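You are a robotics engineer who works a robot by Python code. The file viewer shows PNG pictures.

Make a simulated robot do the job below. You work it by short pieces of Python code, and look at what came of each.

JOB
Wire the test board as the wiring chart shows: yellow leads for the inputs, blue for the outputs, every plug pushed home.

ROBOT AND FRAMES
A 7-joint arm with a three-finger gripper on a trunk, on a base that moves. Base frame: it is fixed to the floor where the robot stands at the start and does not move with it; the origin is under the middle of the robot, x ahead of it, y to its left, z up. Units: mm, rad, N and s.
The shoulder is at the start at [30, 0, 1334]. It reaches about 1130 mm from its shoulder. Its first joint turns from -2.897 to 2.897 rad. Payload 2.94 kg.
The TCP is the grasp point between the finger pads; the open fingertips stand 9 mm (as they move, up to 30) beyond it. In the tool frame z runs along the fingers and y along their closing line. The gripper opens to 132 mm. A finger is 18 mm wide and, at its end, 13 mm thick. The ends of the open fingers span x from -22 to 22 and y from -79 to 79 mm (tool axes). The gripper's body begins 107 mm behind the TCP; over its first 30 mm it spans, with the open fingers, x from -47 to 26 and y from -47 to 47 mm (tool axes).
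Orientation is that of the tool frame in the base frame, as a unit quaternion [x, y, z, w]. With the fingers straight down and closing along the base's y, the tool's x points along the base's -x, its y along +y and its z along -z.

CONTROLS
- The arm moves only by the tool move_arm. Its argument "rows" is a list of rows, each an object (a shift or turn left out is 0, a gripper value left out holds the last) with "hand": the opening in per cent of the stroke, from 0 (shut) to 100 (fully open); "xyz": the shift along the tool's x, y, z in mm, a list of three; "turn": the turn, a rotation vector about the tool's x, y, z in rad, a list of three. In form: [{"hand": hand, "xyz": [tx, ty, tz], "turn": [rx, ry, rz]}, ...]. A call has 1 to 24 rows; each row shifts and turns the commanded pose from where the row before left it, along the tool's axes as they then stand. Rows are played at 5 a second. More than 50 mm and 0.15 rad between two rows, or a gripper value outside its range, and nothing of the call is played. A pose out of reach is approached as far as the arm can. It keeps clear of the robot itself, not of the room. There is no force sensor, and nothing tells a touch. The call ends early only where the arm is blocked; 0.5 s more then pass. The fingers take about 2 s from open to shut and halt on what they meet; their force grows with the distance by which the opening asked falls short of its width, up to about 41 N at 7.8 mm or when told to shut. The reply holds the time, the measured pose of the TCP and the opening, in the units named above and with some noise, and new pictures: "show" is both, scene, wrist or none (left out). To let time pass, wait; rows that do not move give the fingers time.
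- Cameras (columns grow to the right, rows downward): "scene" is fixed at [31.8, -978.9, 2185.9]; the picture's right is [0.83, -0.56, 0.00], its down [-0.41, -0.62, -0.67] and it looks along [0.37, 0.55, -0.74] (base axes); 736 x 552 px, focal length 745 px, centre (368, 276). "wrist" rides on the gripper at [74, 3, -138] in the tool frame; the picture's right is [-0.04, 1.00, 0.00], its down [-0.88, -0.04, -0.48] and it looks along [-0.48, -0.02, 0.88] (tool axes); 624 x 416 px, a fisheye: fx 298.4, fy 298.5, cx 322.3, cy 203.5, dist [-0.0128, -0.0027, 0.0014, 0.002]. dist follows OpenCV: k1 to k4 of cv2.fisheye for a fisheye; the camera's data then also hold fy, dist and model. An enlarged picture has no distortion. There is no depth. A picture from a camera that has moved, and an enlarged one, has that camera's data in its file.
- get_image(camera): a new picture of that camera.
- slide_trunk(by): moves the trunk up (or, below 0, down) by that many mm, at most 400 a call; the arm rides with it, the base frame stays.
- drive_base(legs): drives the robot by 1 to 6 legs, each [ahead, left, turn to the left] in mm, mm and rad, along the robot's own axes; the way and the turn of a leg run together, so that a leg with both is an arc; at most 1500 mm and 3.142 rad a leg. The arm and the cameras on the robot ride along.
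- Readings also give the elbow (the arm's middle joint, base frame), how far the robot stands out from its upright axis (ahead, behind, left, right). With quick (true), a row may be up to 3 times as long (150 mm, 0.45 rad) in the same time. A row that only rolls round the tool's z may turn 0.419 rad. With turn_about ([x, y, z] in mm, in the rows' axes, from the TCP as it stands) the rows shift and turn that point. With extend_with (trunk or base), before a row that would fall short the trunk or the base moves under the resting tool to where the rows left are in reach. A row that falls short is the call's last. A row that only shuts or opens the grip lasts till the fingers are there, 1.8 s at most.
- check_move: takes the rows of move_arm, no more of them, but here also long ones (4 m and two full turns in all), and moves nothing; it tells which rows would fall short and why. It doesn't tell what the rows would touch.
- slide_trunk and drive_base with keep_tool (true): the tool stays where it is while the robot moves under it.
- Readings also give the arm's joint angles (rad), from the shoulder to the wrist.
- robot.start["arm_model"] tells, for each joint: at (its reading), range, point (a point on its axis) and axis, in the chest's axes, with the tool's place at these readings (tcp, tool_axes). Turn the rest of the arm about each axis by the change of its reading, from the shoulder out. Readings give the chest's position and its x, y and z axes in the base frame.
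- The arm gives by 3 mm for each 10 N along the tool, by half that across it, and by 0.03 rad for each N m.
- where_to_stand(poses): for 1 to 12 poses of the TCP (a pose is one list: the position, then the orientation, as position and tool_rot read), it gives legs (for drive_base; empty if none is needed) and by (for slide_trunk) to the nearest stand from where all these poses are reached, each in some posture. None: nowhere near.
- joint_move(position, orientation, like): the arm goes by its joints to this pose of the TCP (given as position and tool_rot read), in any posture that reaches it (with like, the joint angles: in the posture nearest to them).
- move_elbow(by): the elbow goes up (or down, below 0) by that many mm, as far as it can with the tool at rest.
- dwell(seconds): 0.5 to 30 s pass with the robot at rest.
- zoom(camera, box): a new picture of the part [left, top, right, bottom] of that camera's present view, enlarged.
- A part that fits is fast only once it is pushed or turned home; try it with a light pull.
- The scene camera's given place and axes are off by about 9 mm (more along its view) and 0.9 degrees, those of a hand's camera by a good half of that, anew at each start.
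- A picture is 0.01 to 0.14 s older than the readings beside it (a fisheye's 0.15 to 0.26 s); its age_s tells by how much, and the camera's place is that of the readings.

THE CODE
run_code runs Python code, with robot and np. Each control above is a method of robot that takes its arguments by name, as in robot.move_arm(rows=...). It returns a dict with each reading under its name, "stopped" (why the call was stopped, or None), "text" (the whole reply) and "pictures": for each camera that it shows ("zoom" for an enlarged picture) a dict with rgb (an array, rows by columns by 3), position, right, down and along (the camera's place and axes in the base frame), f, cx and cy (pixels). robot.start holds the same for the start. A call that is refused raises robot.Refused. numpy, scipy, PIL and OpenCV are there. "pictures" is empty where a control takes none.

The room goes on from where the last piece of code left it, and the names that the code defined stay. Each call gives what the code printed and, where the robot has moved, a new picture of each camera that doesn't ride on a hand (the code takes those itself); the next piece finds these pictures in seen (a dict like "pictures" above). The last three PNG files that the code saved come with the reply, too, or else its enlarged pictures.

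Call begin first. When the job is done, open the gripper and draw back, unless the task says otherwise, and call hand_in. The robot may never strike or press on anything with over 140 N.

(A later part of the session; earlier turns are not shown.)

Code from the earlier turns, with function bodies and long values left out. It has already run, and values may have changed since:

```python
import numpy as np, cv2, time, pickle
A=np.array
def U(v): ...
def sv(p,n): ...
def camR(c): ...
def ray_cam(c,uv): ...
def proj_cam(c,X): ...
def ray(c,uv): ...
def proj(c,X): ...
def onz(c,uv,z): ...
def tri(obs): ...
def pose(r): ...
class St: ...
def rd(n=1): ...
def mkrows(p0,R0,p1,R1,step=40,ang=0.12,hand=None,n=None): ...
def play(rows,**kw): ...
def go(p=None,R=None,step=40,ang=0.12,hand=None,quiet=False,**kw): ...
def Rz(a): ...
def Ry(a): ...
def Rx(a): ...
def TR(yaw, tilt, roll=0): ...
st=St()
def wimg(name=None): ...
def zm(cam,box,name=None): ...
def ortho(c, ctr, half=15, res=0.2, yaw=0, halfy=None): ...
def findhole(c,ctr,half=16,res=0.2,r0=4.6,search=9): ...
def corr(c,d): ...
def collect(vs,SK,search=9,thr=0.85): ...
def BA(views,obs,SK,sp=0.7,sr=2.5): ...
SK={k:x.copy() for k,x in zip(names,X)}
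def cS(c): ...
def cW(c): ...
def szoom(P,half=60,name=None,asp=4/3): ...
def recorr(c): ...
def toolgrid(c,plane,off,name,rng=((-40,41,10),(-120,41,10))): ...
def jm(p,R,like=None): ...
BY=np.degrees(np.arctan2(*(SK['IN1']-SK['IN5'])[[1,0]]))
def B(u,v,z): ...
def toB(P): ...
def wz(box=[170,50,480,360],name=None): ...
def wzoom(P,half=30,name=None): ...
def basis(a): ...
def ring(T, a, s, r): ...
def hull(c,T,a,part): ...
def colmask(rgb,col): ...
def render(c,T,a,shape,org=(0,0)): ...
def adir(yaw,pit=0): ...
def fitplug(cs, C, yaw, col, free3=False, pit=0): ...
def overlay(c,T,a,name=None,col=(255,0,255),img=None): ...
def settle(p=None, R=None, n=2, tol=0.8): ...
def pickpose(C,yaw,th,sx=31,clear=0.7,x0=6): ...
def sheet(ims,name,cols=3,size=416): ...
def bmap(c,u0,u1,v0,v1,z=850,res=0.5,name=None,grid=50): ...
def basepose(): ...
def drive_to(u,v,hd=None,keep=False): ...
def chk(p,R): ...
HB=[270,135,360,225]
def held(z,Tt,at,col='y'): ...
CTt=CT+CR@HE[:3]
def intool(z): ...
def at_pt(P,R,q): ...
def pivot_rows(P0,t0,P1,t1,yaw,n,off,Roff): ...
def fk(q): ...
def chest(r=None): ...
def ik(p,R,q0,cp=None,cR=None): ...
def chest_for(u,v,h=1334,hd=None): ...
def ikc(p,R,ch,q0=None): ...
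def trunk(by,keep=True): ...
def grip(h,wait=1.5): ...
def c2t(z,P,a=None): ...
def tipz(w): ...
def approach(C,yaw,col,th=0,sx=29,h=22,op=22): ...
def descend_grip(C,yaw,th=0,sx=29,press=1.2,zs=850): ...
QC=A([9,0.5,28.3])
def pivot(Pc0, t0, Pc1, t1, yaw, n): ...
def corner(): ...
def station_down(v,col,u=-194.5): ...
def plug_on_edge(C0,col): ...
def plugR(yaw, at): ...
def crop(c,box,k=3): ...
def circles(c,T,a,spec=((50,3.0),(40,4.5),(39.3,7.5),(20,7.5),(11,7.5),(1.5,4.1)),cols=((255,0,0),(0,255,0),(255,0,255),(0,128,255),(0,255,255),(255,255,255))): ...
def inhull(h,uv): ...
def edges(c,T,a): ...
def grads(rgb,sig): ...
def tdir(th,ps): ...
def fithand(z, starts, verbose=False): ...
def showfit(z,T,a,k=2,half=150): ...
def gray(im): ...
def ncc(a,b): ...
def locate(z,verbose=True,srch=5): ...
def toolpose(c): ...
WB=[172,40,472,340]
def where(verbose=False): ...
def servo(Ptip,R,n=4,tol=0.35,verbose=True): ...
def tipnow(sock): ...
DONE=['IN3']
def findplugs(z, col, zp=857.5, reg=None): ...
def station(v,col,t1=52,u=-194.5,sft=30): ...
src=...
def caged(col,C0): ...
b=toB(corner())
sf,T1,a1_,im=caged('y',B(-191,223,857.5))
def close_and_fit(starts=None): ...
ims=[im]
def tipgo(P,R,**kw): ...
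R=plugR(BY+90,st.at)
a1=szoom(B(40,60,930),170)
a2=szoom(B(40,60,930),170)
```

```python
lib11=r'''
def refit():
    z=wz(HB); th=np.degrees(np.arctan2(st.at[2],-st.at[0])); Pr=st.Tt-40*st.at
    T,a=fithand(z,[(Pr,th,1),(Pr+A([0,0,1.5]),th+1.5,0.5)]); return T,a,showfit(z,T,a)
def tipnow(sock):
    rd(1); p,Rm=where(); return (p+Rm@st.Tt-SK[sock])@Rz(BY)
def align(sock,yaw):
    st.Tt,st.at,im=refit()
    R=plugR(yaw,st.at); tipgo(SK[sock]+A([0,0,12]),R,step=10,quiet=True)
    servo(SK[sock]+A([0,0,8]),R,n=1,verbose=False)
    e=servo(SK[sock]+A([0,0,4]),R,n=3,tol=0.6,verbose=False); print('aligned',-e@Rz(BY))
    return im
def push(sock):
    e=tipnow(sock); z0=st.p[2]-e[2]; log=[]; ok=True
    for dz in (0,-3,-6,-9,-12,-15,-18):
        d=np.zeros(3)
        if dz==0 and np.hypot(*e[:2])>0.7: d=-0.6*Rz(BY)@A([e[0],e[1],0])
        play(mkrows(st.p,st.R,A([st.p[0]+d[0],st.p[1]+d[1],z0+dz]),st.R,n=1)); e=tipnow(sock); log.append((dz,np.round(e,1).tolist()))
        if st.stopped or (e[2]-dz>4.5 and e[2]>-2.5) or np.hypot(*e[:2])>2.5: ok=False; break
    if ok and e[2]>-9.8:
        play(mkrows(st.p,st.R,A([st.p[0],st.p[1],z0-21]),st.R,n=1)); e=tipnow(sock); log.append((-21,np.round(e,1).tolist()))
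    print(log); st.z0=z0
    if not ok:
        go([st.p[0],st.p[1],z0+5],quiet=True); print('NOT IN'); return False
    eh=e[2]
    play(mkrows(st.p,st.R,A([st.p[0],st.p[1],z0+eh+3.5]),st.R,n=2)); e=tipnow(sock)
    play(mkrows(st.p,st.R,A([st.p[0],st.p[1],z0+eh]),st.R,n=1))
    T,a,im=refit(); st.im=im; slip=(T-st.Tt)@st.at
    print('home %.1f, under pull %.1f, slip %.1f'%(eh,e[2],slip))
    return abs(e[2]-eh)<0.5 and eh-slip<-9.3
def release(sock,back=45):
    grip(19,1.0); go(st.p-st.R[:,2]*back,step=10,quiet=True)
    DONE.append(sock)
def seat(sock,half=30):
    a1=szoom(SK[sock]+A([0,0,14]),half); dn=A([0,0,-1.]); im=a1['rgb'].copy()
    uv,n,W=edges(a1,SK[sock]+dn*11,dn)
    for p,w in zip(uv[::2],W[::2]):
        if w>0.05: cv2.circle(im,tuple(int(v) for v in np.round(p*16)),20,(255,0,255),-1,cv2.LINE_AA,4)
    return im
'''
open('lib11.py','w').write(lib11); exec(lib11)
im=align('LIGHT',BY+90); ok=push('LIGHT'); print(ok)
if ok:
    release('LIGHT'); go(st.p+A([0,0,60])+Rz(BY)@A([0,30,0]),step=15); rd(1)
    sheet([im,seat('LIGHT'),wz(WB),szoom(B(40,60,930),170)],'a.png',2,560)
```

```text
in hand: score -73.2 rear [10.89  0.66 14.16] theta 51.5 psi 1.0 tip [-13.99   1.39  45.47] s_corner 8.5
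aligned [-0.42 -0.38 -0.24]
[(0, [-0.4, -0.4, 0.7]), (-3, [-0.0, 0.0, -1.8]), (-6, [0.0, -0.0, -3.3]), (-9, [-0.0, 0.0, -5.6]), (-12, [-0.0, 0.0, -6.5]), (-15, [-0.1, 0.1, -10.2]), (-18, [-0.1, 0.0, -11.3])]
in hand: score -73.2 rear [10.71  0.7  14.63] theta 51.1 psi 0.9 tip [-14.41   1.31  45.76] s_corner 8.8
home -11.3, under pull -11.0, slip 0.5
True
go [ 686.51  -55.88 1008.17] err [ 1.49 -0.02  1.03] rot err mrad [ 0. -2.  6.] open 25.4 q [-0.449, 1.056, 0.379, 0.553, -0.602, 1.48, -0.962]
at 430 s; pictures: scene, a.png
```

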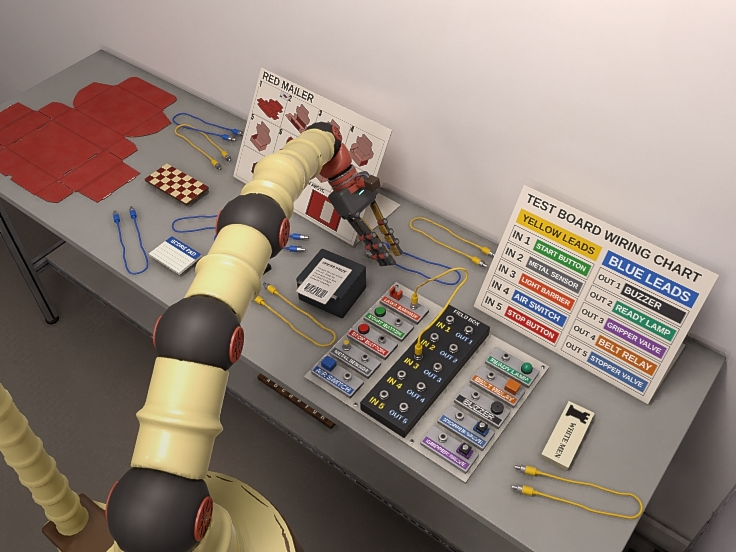

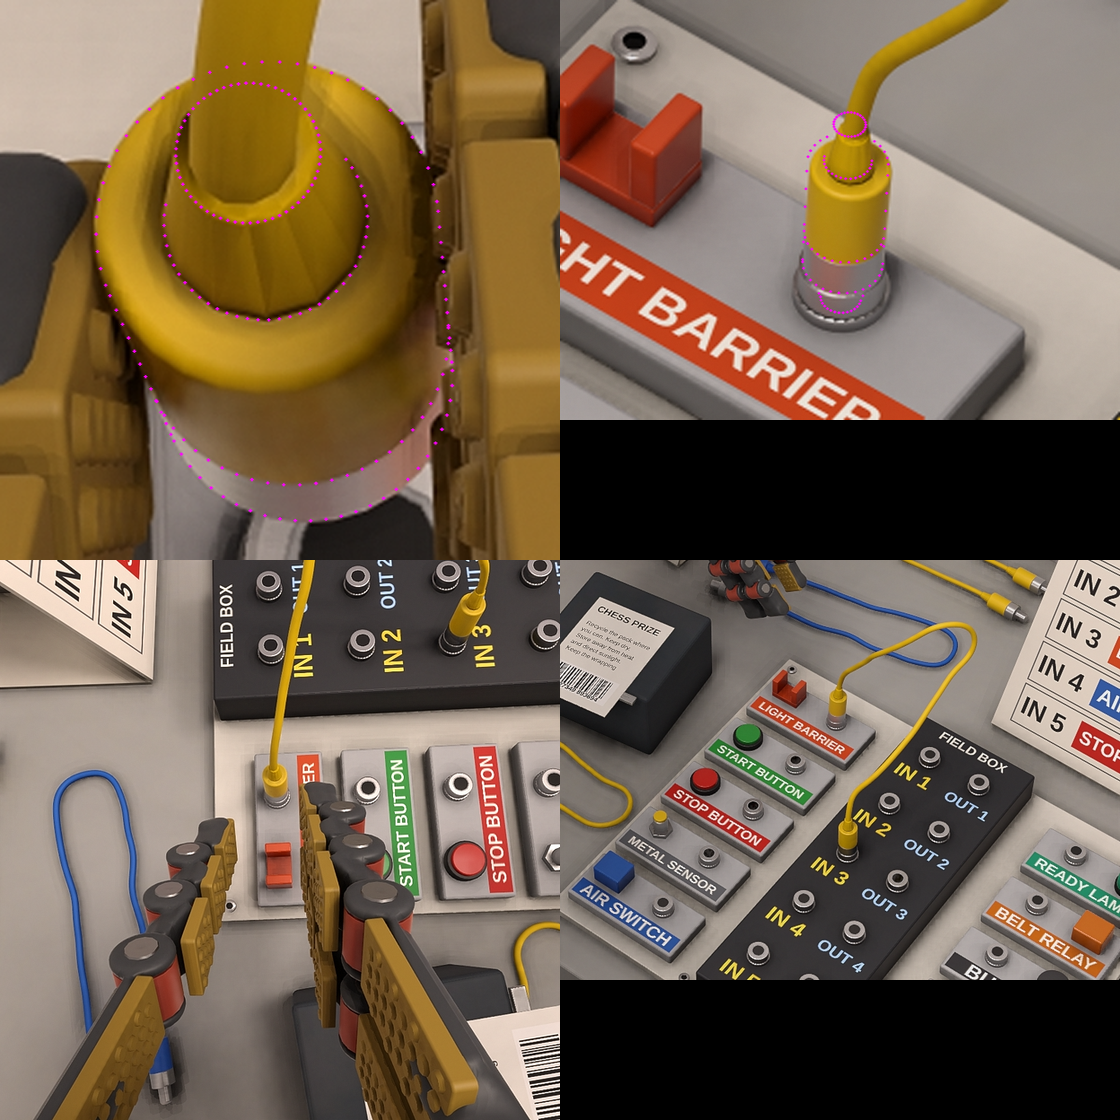

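```python
cA=cW(wimg())
go(B(0,260,1060),TR(BY+90,-25),step=25); rd(1); cB=cW(wimg())
go(B(-70,360,1010),TR(BY+88,-15),step=25); rd(2); z=wz(WB)
fs=findplugs(z,'y',reg=(-150,20,330,470))
f=min(fs,key=lambda f:toB(f[0])[0])
C,yw,z2,im=approach(f[0],f[1],'y')
sheet([cA,cB,z,im],'a.png',2,624)
```

```text
go [ 552.54  -29.59 1060.  ] err [-0.44  0.09  2.2 ] rot err mrad [-1. -2.  3.] open 25.4 q [-0.538, 0.565, 0.614, 0.93, -0.393, 1.278, -0.88]
go [ 454.54   43.18 1010.  ] err [-0.44 -1.38 -1.3 ] rot err mrad [-4. -3.  2.] open 25.4 q [-0.654, 0.538, 0.682, 0.997, -0.234, 1.098, -0.768]
plug [ -7.12 441.92 857.5 ] yaw(B) 76.3 -250
plug [-69.03 419.14 857.5 ] yaw(B) 85.9 -396
plug [-103.14  417.05  857.5 ] yaw(B) 86.6 -232
plug [-147.63  466.64  857.5 ] yaw(B) 115.2 -324
go [342.36 124.89 901.  ] err [ 1.04 -1.59 -3.3 ] rot err mrad [-6. -4. -3.] open 28.9 q [-0.782, 0.586, 0.78, 1.037, -0.009, 0.733, -1.23]
refit [-193.19  513.42  857.5 ] 166.2 shift [-58.  30.   0.] 0 q [-0.778, 0.576, 0.784, 1.044, 0.003, 0.726, -1.25]
at 443 s; pictures: scene, a.png
```

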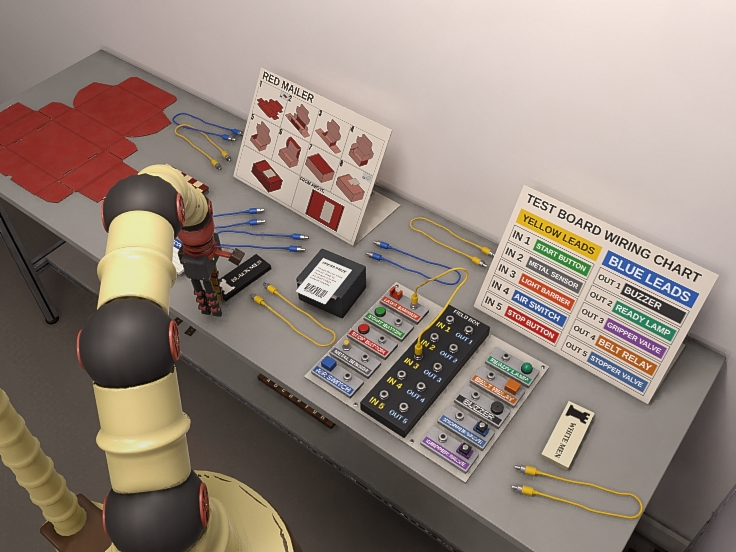

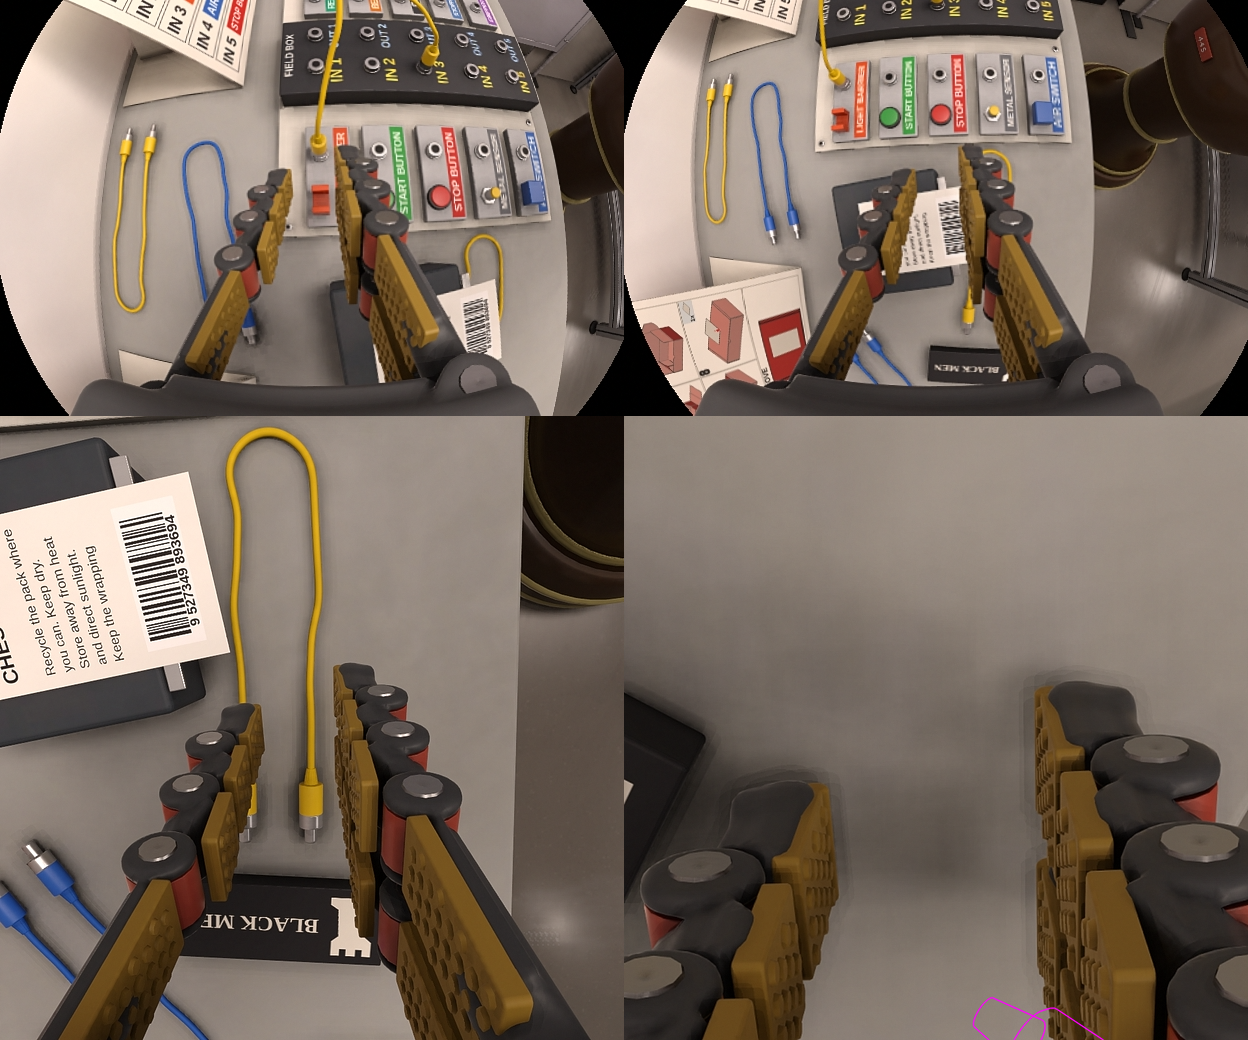

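```python
go(st.p+A([0,0,50]),quiet=True)
f=fs[1]
C,yw,z2,im=approach(f[0],f[1],'y')
ims=[im]
if np.linalg.norm(C-f[0])<4:
    ok=descend_grip(C,yw); ims.append(wz(HB))
sheet(ims,'a.png',2,500)
```

```text
go [434.49 108.65 901.85] err [ 1.41 -3.55  0.35] rot err mrad [  3. -10.   5.] open 28.9 q [-0.649, 0.674, 0.71, 0.96, 0.0, 0.787, -0.86]
refit [-68.54 417.86 857.5 ] 86.1 shift [ 0.87 -1.06  0.  ] -397 q [-0.649, 0.674, 0.71, 0.96, 0.0, 0.787, -0.86]
go [436.38 105.43 890.3 ] err [ 0.92 -3.53  1.5 ] rot err mrad [ 3. -2. -2.] open 28.9 q [-0.646, 0.672, 0.717, 0.962, 0.0, 0.782, -0.864]
grip err [-0.78  0.37  0.9 ] [-0.58  0.67 -0.5 ] opening 14.5 lifted 14.5
at 460 s; pictures: scene, a.png
```

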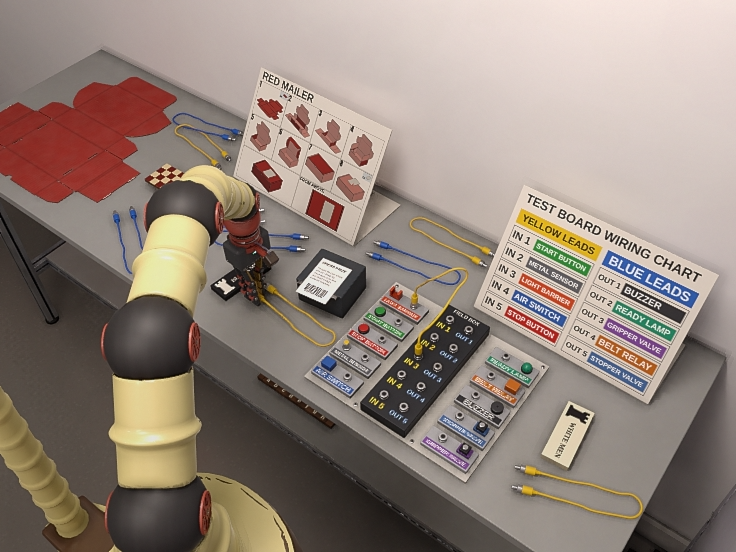

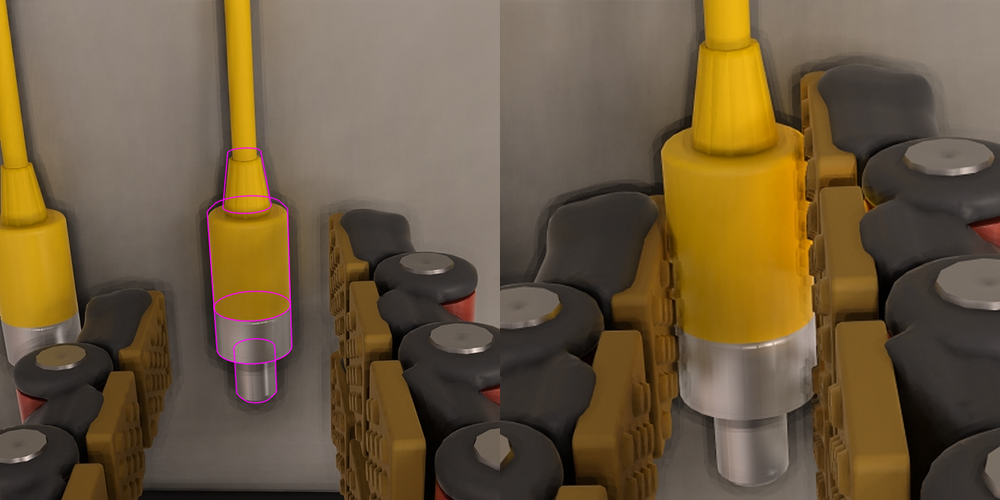

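```python
def station(v,col,t1=53,u=-194.5,sft=29):
    sf,Ct,im0=station_down(v,col,u)
    Pc=corner(); b=toB(Pc); Pc0=B(b[0],b[1],850.6); Pc1=B(u-0.3,b[1]+np.clip(sf-sft,-8,8),850.6)
    pivot(Pc0,0,Pc1,t1,BY+90,16); b=toB(corner()); print('corner',b,st.last['joint angles'])
    sf,T,a,im=caged(col,B(u+2,b[1]-3,857.5))
    return sf,im0,im
def shift_cage(sf,col,u=-194.5,sft=29,op=21):
    grip(op,0.7); b=toB(corner()); go(st.p+Rz(BY)@A([u-b[0],sf-sft,850.7-b[2]]),step=6,quiet=True); b=toB(corner()); print(b)
    sf,T,a,im=caged(col,B(u+2,b[1]-1,857.5)); return sf,im
go(st.p+A([0,0,25]),step=15,quiet=True)
sf,im0,im=station(360,'y')
sheet([im0,im,wimg()],'a.png',3,520)
```

```text
go [436.16 107.37 912.7 ] err [ 0.14 -2.87 -1.3 ] rot err mrad [-4. -3.  4.] open 14.5 q [-0.649, 0.654, 0.698, 0.969, -0.005, 0.819, -0.864]
go [329.31  26.77 903.3 ] err [ 2.39 -2.87 -0.6 ] rot err mrad [ 2. -1.  4.] open 14.5 q [-0.717, 0.354, 0.888, 1.306, 0.0, 0.588, -0.864]
go [332.54  14.79 886.15] err [ 2.26 -2.19  0.05] rot err mrad [-0.  0.  6.] open 14.5 q [-0.703, 0.38, 0.902, 1.311, 0.0, 0.543, -0.878]
go [332.64  15.18 887.45] err [ 1.36 -2.78 -2.45] rot err mrad [-0.  0.  9.] open 14.5 q [-0.703, 0.379, 0.902, 1.312, 0.0, 0.541, -0.878]
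corner [-195.22  361.09  850.66]
open 18.3
plug [-194.04  369.68  857.5 ] 93.4 -370 tool [ 2.65  1.34 21.43] [-1.    0.07 -0.01] s_foot 36.4
corner [-193.1   368.39  852.53] [-0.298, 0.19, 1.574, 0.988, 1.557, 0.866, -2.66]
in hand: score -50.2 rear [ 5.06 -0.72 22.07] theta 52.1 psi 29.2 tip [-16.41  18.82  49.6 ] s_corner 11.7
s_foot 37.2
at 476 s; pictures: scene, a.png
```

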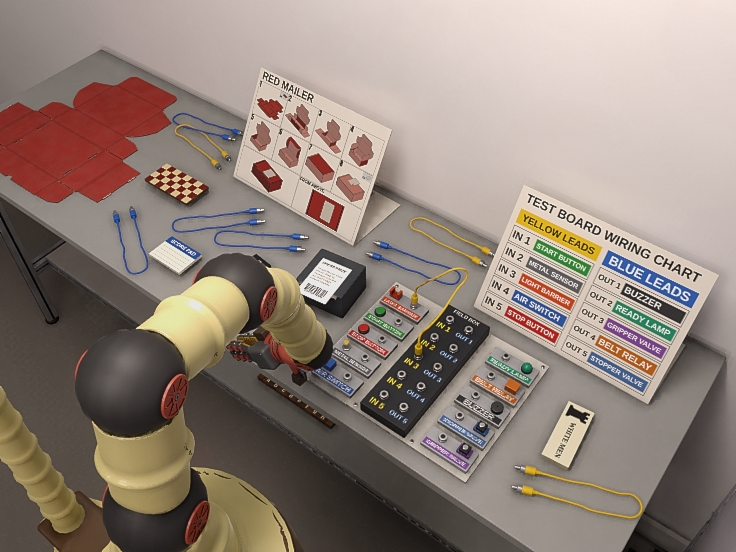

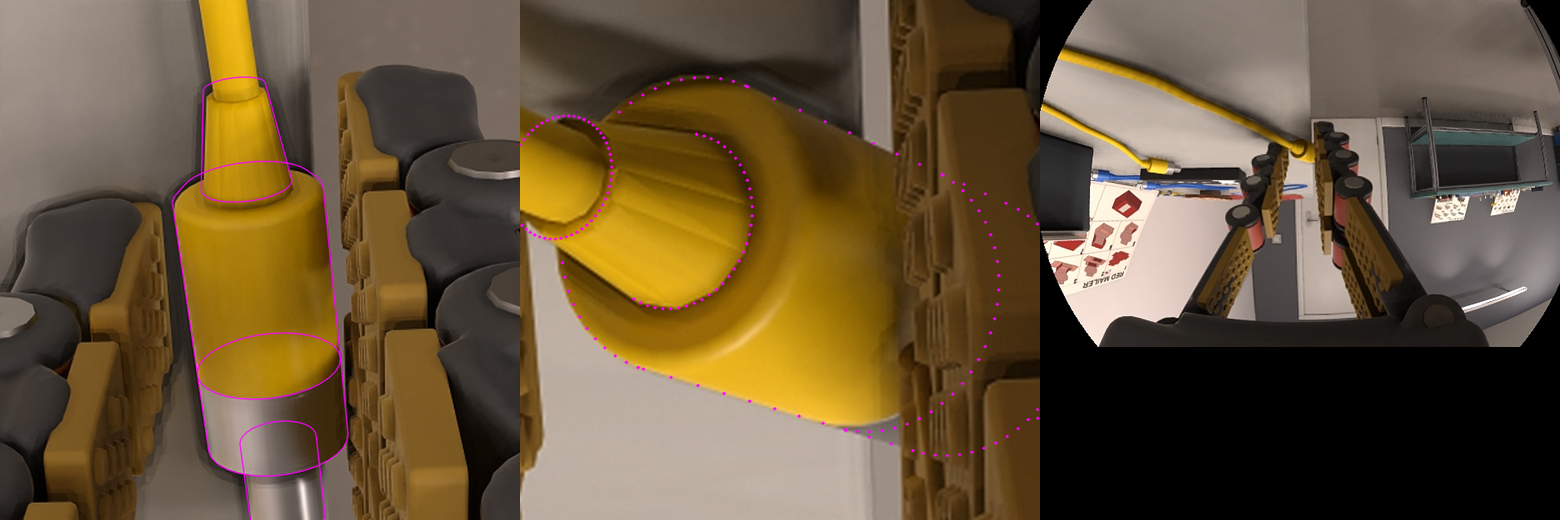

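```python
sf,im=shift_cage(38,'y',u=-195.5,op=27)
sheet([im,wz(HB)],'a.png',2,520)
```

```text
[-194.43  378.5   851.21]
in hand: score -90.0 rear [ 9.36 -2.57 15.19] theta 53.0 psi 27.4 tip [-12.03  15.83  43.55] s_corner 5.5
s_foot 29.1
at 479 s; pictures: scene, a.png
```

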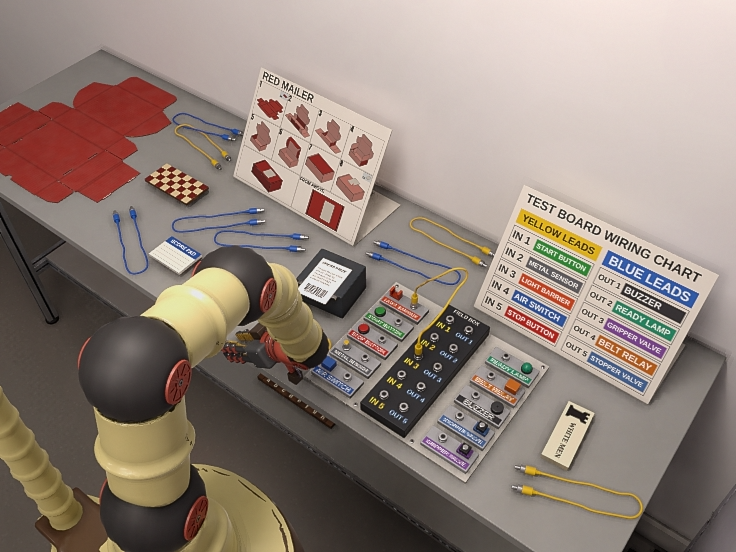

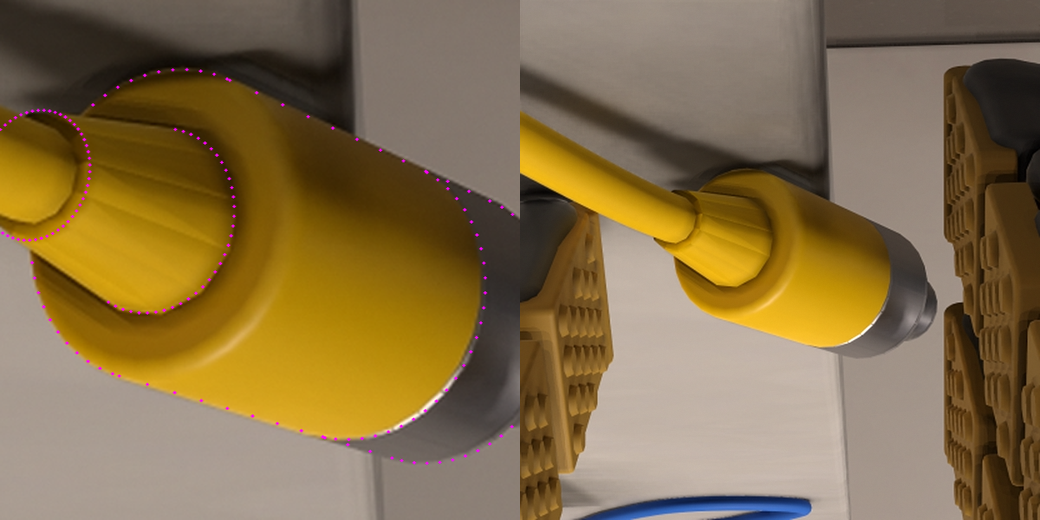

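```python
im=close_and_fit(); sv(im,'a.png')
```

```text
closed 14.6 lifted 14.6
in hand: score -58.7 rear [ 7.56  0.55 16.4 ] theta 52.9 psi 2.6 tip [-16.56   2.34  48.26] s_corner 12.6
at 484 s; pictures: scene, a.png
```

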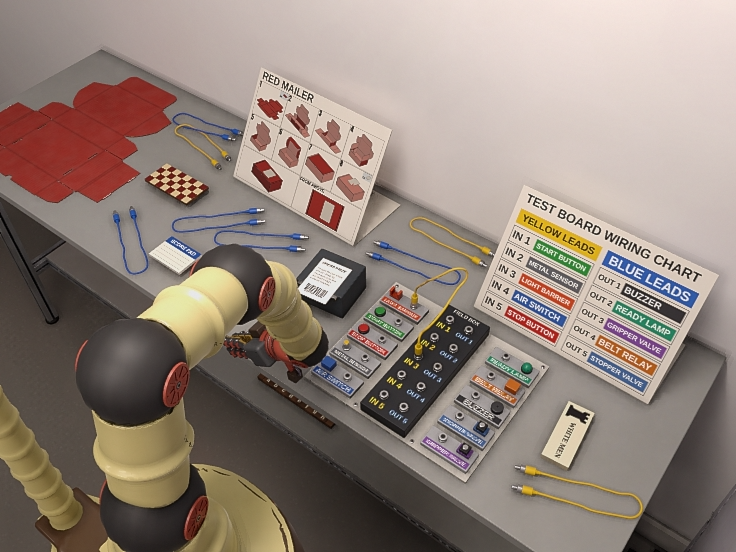

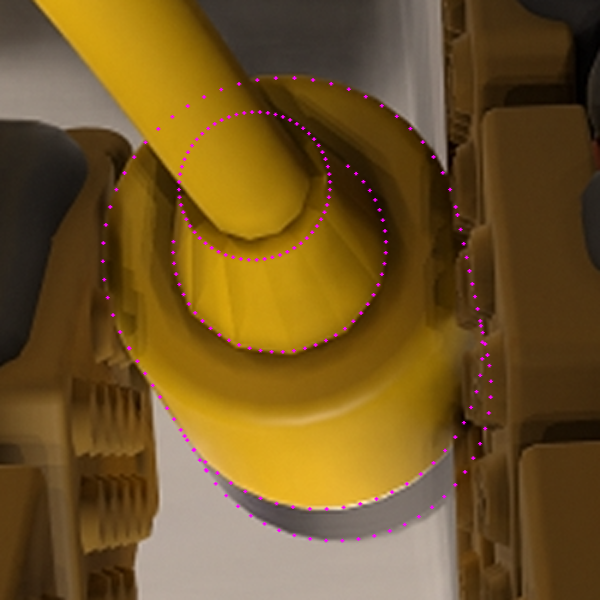

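```python
go(st.p+A([0,0,70]),step=15,quiet=True)
go(B(-130,280,1020),TR(BY+90,5),step=15,ang=0.08,quiet=True)
R=plugR(BY+90,st.at); tipgo(B(0,130,985),R,step=15,ang=0.08,quiet=True); tipgo(SK['START']+A([0,0,35]),R,step=12); rd(2)
sheet([szoom(B(0,180,910),200),wz(WB)],'a.png',2,700)
```

```text
go [ 588.74 -137.77 1033.53] err [ 3.06 -1.33  1.17] rot err mrad [-3. -2. -3.] open 14.6 q [-0.459, 0.565, 0.682, 1.049, -0.648, 1.204, -0.752]
go [ 649.42 -130.29  963.63] err [ 3.18 -1.91  1.27] rot err mrad [-2. -5.  1.] open 14.6 q [-0.407, 0.801, 0.606, 0.869, -0.665, 1.194, -0.798]
at 495 s; pictures: scene, a.png
```

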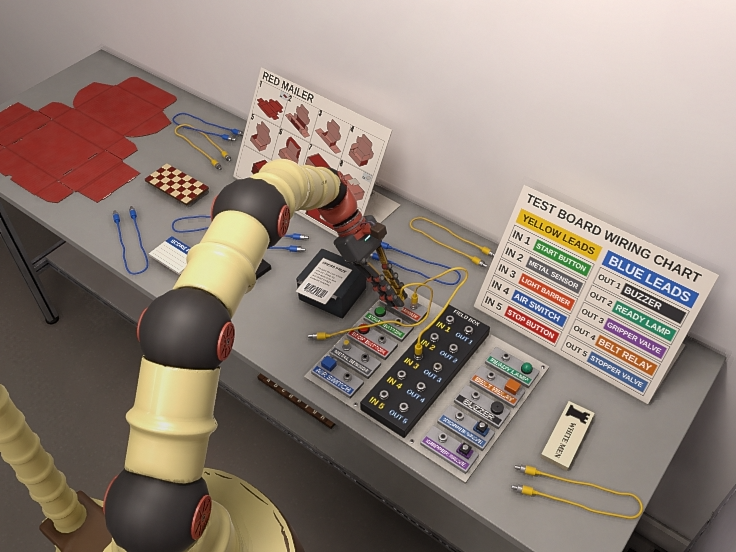

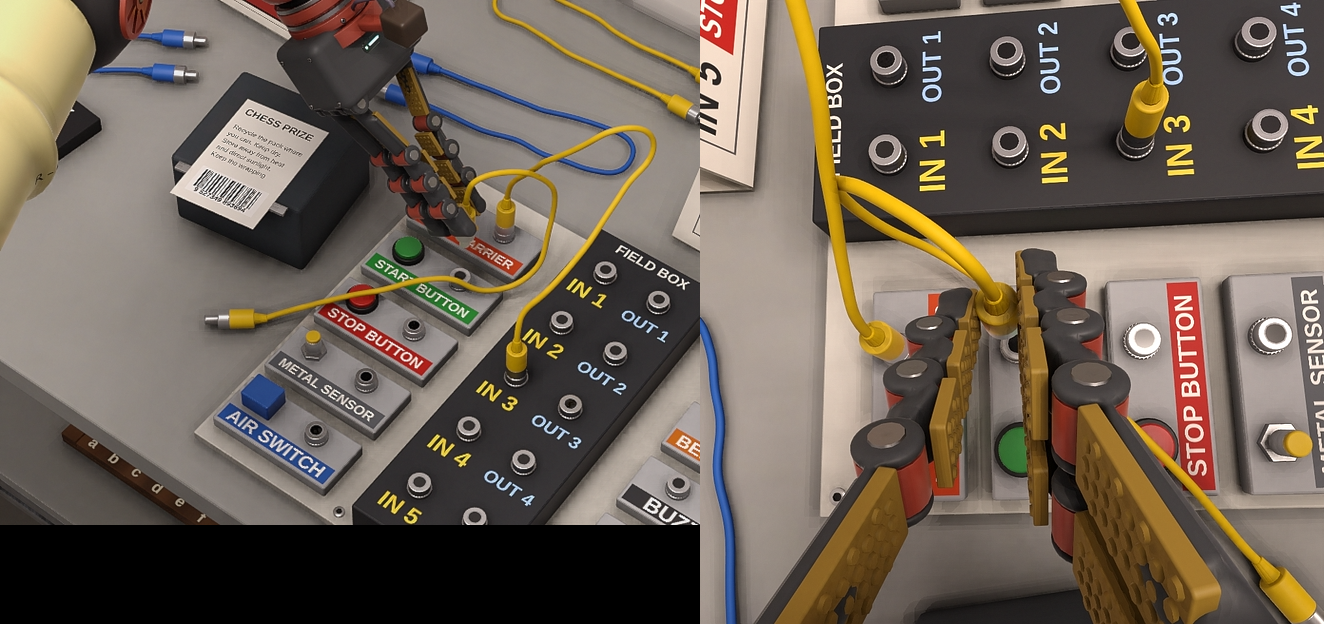

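```python
st.Tt,st.at,im=refit(); R=plugR(BY+90,st.at)
servo(SK['START']+A([0,0,16]),R,n=2,tol=1.0)
a1=szoom(SK['START']+A([0,0,10]),45); w=wz([250,110,400,260])
sheet([a1,w],'a.png',2,700)
```

```text
in hand: score -67.0 rear [ 7.95  0.69 15.53] theta 52.8 psi 2.1 tip [-16.24   2.18  47.36] s_corner 11.7
  tip err (B) [ 2.84 -1.26 20.39] rot [-2. 13. -2.]
  tip err (B) [-0.12 -0.82 -0.09] rot [ 2. -1. -2.]
at 498 s; pictures: scene, a.png
```

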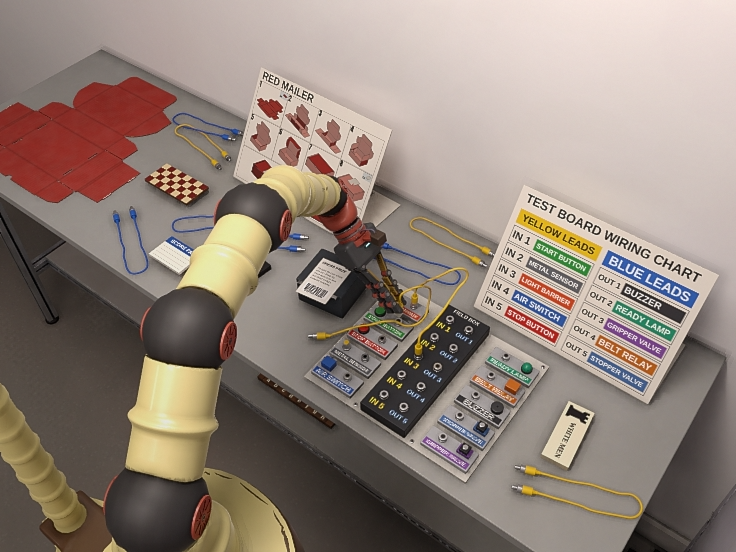

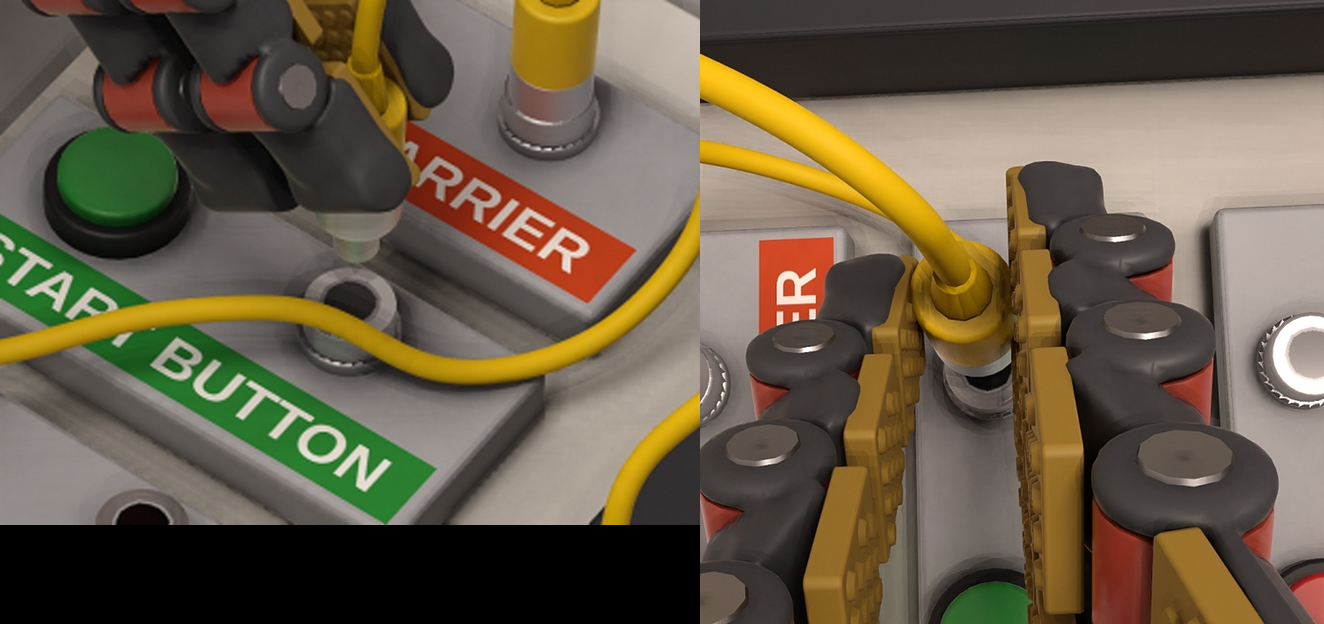

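```python
e=servo(SK['START']+A([0,0,4]),R,n=3,tol=0.6); ok=push('START'); print(ok)
if ok:
    release('START'); go(st.p+A([0,0,50])+Rz(BY)@A([-30,40,0]),step=15); rd(1)
    sheet([seat('START'),wz(WB),szoom(B(0,130,910),170)],'a.png',3,560)
else: sheet([wz(HB),szoom(SK['START'],45)],'a.png',2,600)
```

```text
tip err (B) [-0.05 -0.8  11.93] rot [ 2. -1. -2.]
go [ 646.78 -129.13  931.35] err [ 3.42 -0.07 -0.55] rot err mrad [-7. -5.  6.] open 14.2 q [-0.41, 0.867, 0.599, 0.836, -0.661, 1.183, -0.791]
  tip err (B) [ 0.81  0.82 -0.42] rot [ 2. -1. -2.]
  tip err (B) [0.38 0.57 0.02] rot [ 2. -2. -2.]
  tip err (B) [-0.17  0.32  0.12] rot [ 2. -1. -2.]
[(0, [0.1, 0.7, -0.0]), (-3, [0.0, 0.3, -2.2]), (-6, [-0.0, 0.3, -4.4]), (-9, [-0.0, 0.3, -5.4]), (-12, [-0.0, 0.3, -6.5]), (-15, [0.0, 0.3, -10.8]), (-18, [-0.0, 0.3, -11.0])]
in hand: score -70.7 rear [ 7.86  0.81 15.54] theta 53.1 psi 1.6 tip [-16.13   1.95  47.53] s_corner 11.9
home -11.0, under pull -10.7, slip 0.1
True
go [ 595.41  -77.   1002.54] err [ 1.89  0.9  -0.04] rot err mrad [ 2. -8.  4.] open 24.9 q [-0.511, 0.738, 0.581, 0.902, -0.602, 1.286, -0.77]
at 517 s; pictures: scene, a.png
```

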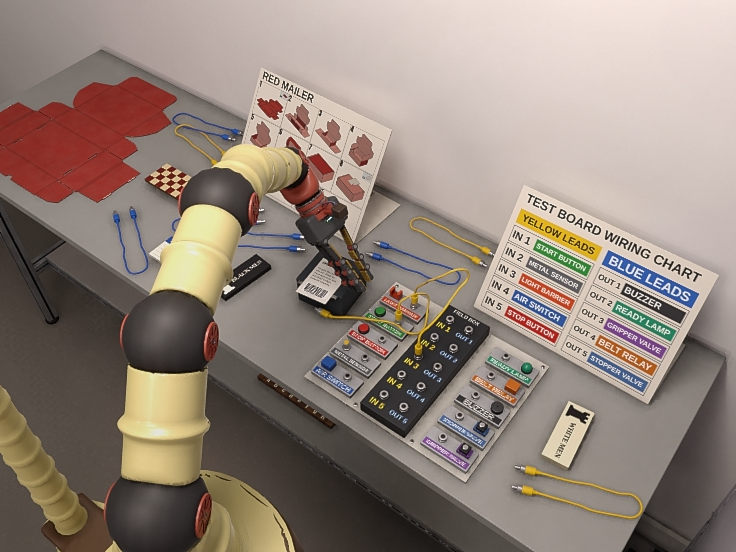

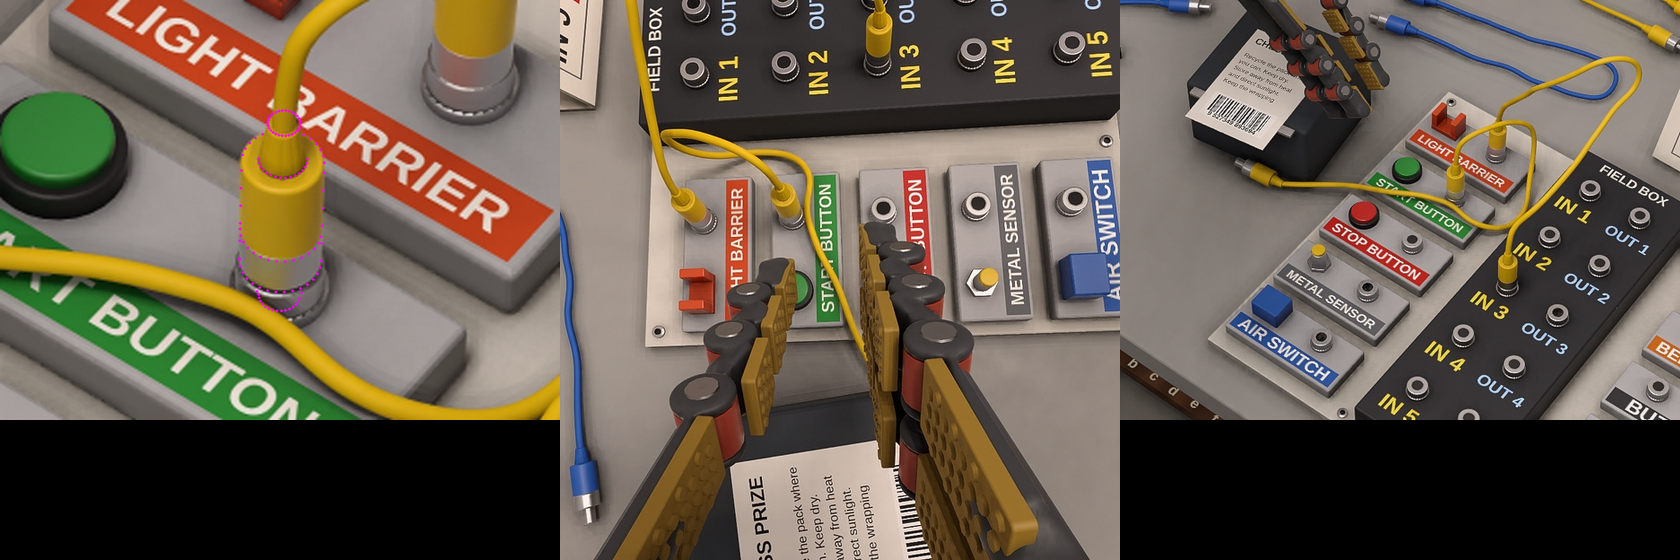

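```python
grip(100,1.0)
go(B(-70,240,1020),TR(BY+90,-27),step=20); rd(2); z=locate(wz(WB))
m=bmap(z,-150,130,90,370,z=857,res=0.4,grid=20)
sheet([m,szoom(B(-10,250,870),70)],'a.png',2,720)
```

```text
go [ 492.45  -70.68 1020.  ] err [1.95 0.08 0.3 ] rot err mrad [-3. -9.  5.] open 132.0 q [-0.574, 0.466, 0.693, 1.154, -0.447, 1.127, -0.754]
locate n 15 res px 0.04 d [-0.24 -0.01 -1.07  0.05 -0.88  0.44]
at 523 s; pictures: scene, a.png
```

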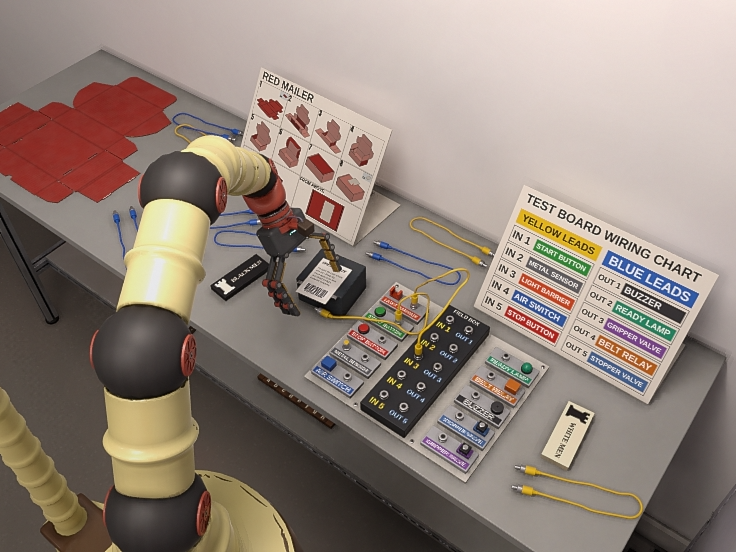

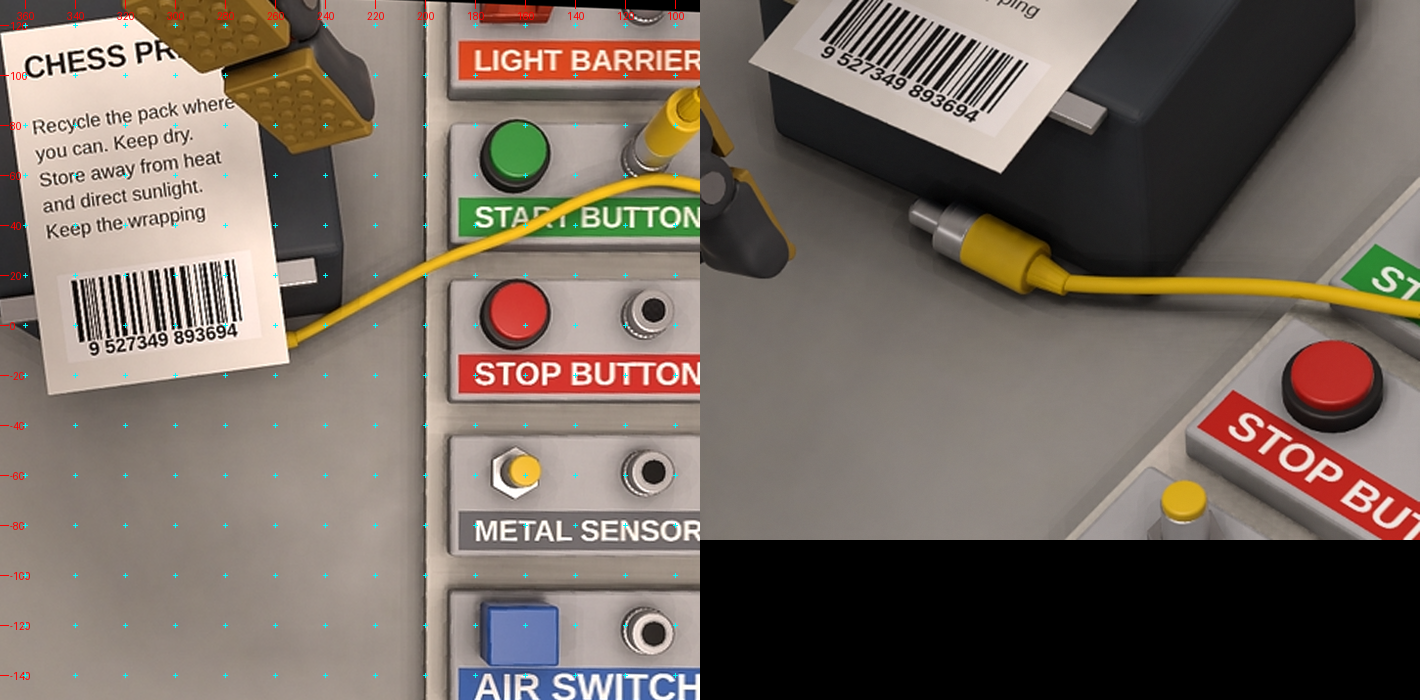

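```python
grip(76,1.0); w=st.last['opening']; R=TR(BY+82,0)
qth=A([0,-w/2,tipz(w)]); print(w,qth)
go(at_pt(B(34,218,945),R,qth),R,step=20,quiet=True); print(settle(at_pt(B(34,218,890),R,qth),R))
z=wz(WB); sheet([z,szoom(B(0,230,880),70)],'a.png',2,700)
```

```text
100.1 [  0.   -50.05  22.62]
go [548.85 -67.75 967.62] err [ 3.05 -0.45 -1.22] rot err mrad [-7. -2. -2.] open 100.1 q [-0.351, 0.468, 0.73, 1.159, -0.01, 0.784, -1.08]
go [548.85 -67.75 912.62] err [ 2.65 -0.25  2.18] rot err mrad [-5. -3. -3.] open 100.1 q [-0.349, 0.543, 0.754, 1.129, -0.009, 0.707, -1.082]
go [546.94 -66.69 912.51] err [ 2.66 -1.91  0.69] rot err mrad [-2. -1.  1.] open 100.1 q [-0.347, 0.539, 0.757, 1.134, 0.007, 0.7, -1.096]
[ 0.85 -0.35  0.58]
at 531 s; pictures: scene, a.png
```

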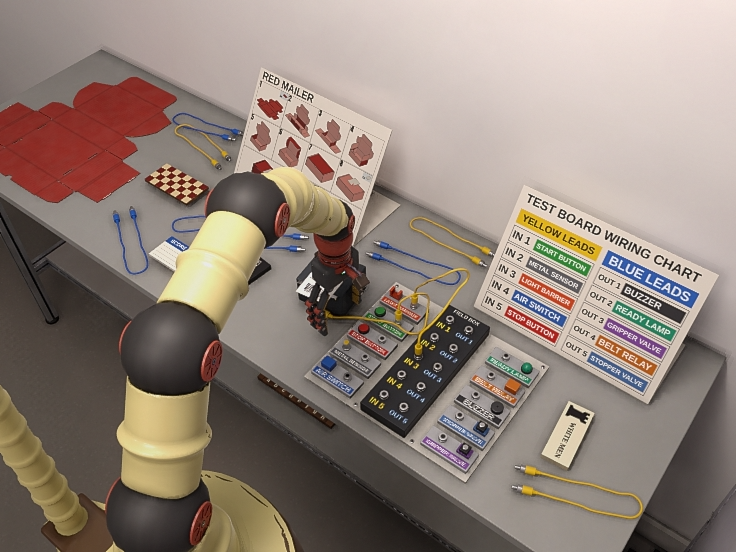

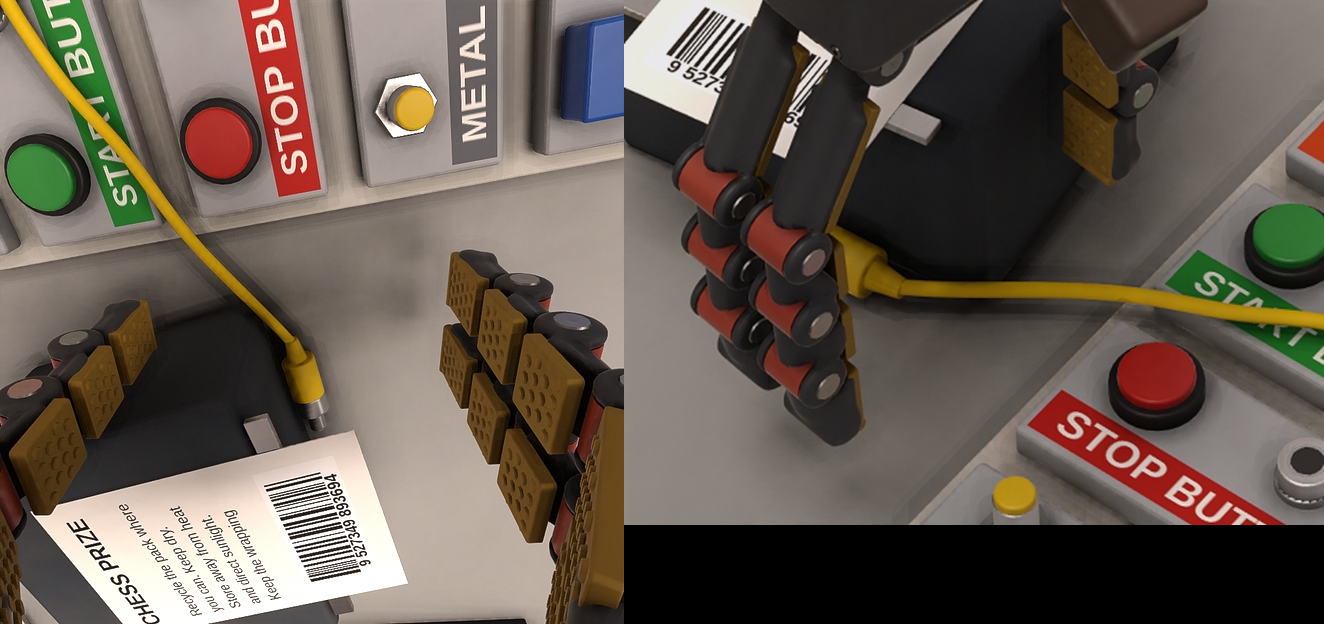

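```python
go(st.p+A([0,0,-37]),step=10); rd(1); z0_=wz(WB)
go(st.p+Rz(BY)@A([-85,3,0]),step=8); rd(1); z=wz(WB)
sheet([z0_,z,szoom(B(-40,230,880),90)],'a.png',3,560)
```

```text
go [546.94 -66.69 875.51] err [2.36 0.59 0.59] rot err mrad [-2. -1.  1.] open 100.1 q [-0.349, 0.604, 0.766, 1.103, 0.007, 0.656, -1.094]
go [465.34 -90.7  875.51] err [ 1.96 -0.9   0.69] rot err mrad [-2. -1.  1.] open 100.1 q [-0.401, 0.429, 0.874, 1.307, 0.007, 0.52, -1.042]
at 536 s; pictures: scene, a.png
```

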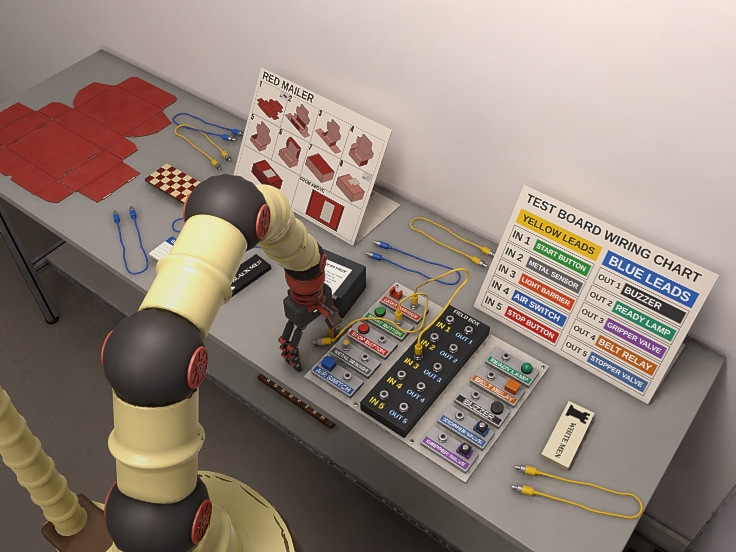

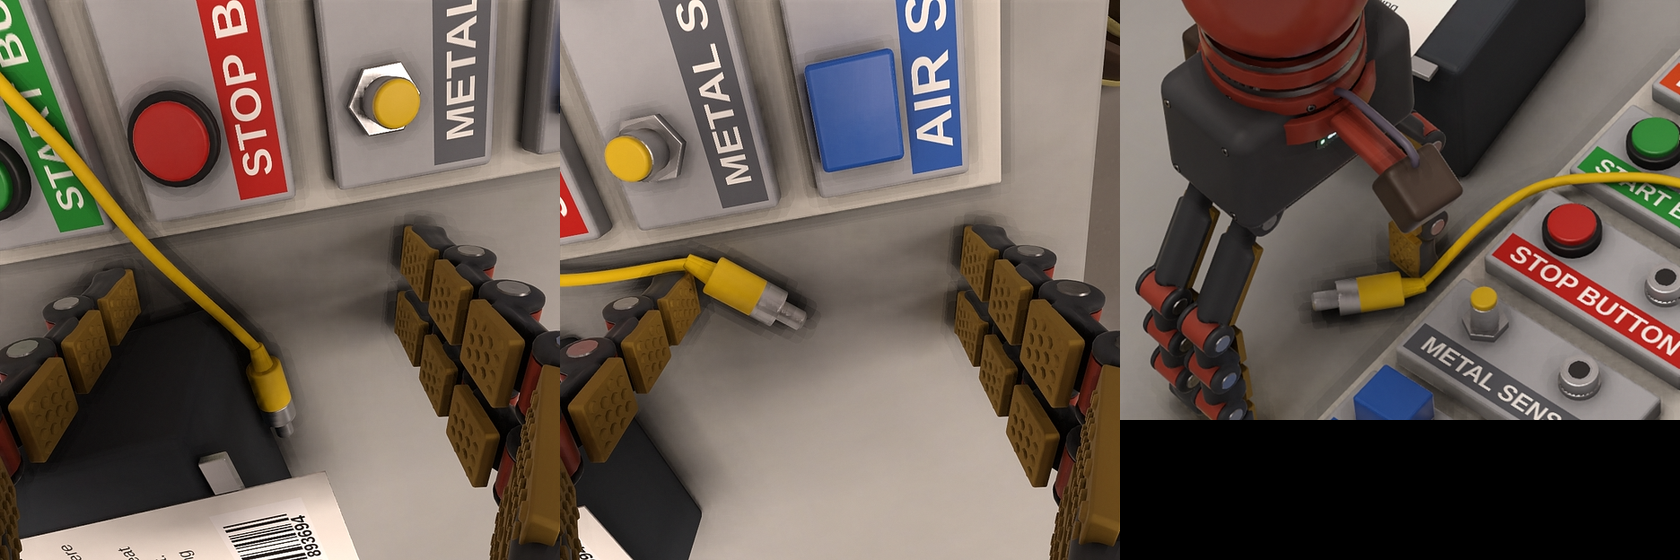

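```python
go(st.p+Rz(BY)@A([4,4,0]),quiet=True); go(st.p+A([0,0,90]),step=12,quiet=True)
go(B(-80,225,980),TR(BY+110,-25),step=20); rd(2); z=locate(wz(WB))
fs=findplugs(z,'y',reg=(-130,0,195,290))
sv(bmap(z,-140,40,140,320,z=857,res=0.3,grid=20),'a.png')
```

```text
go [487.7  -88.07 980.  ] err [1.4  0.17 1.  ] rot err mrad [-2.  1.  5.] open 100.1 q [-0.572, 0.38, 0.775, 1.295, -0.571, 0.869, -0.946]
locate n 13 res px 0.04 d [ 0.01 -1.08 -0.8   0.98 -0.83  1.01]
plug [-25.36 243.69 857.5 ] yaw(B) 164.5 -388
at 541 s; pictures: scene, a.png
```

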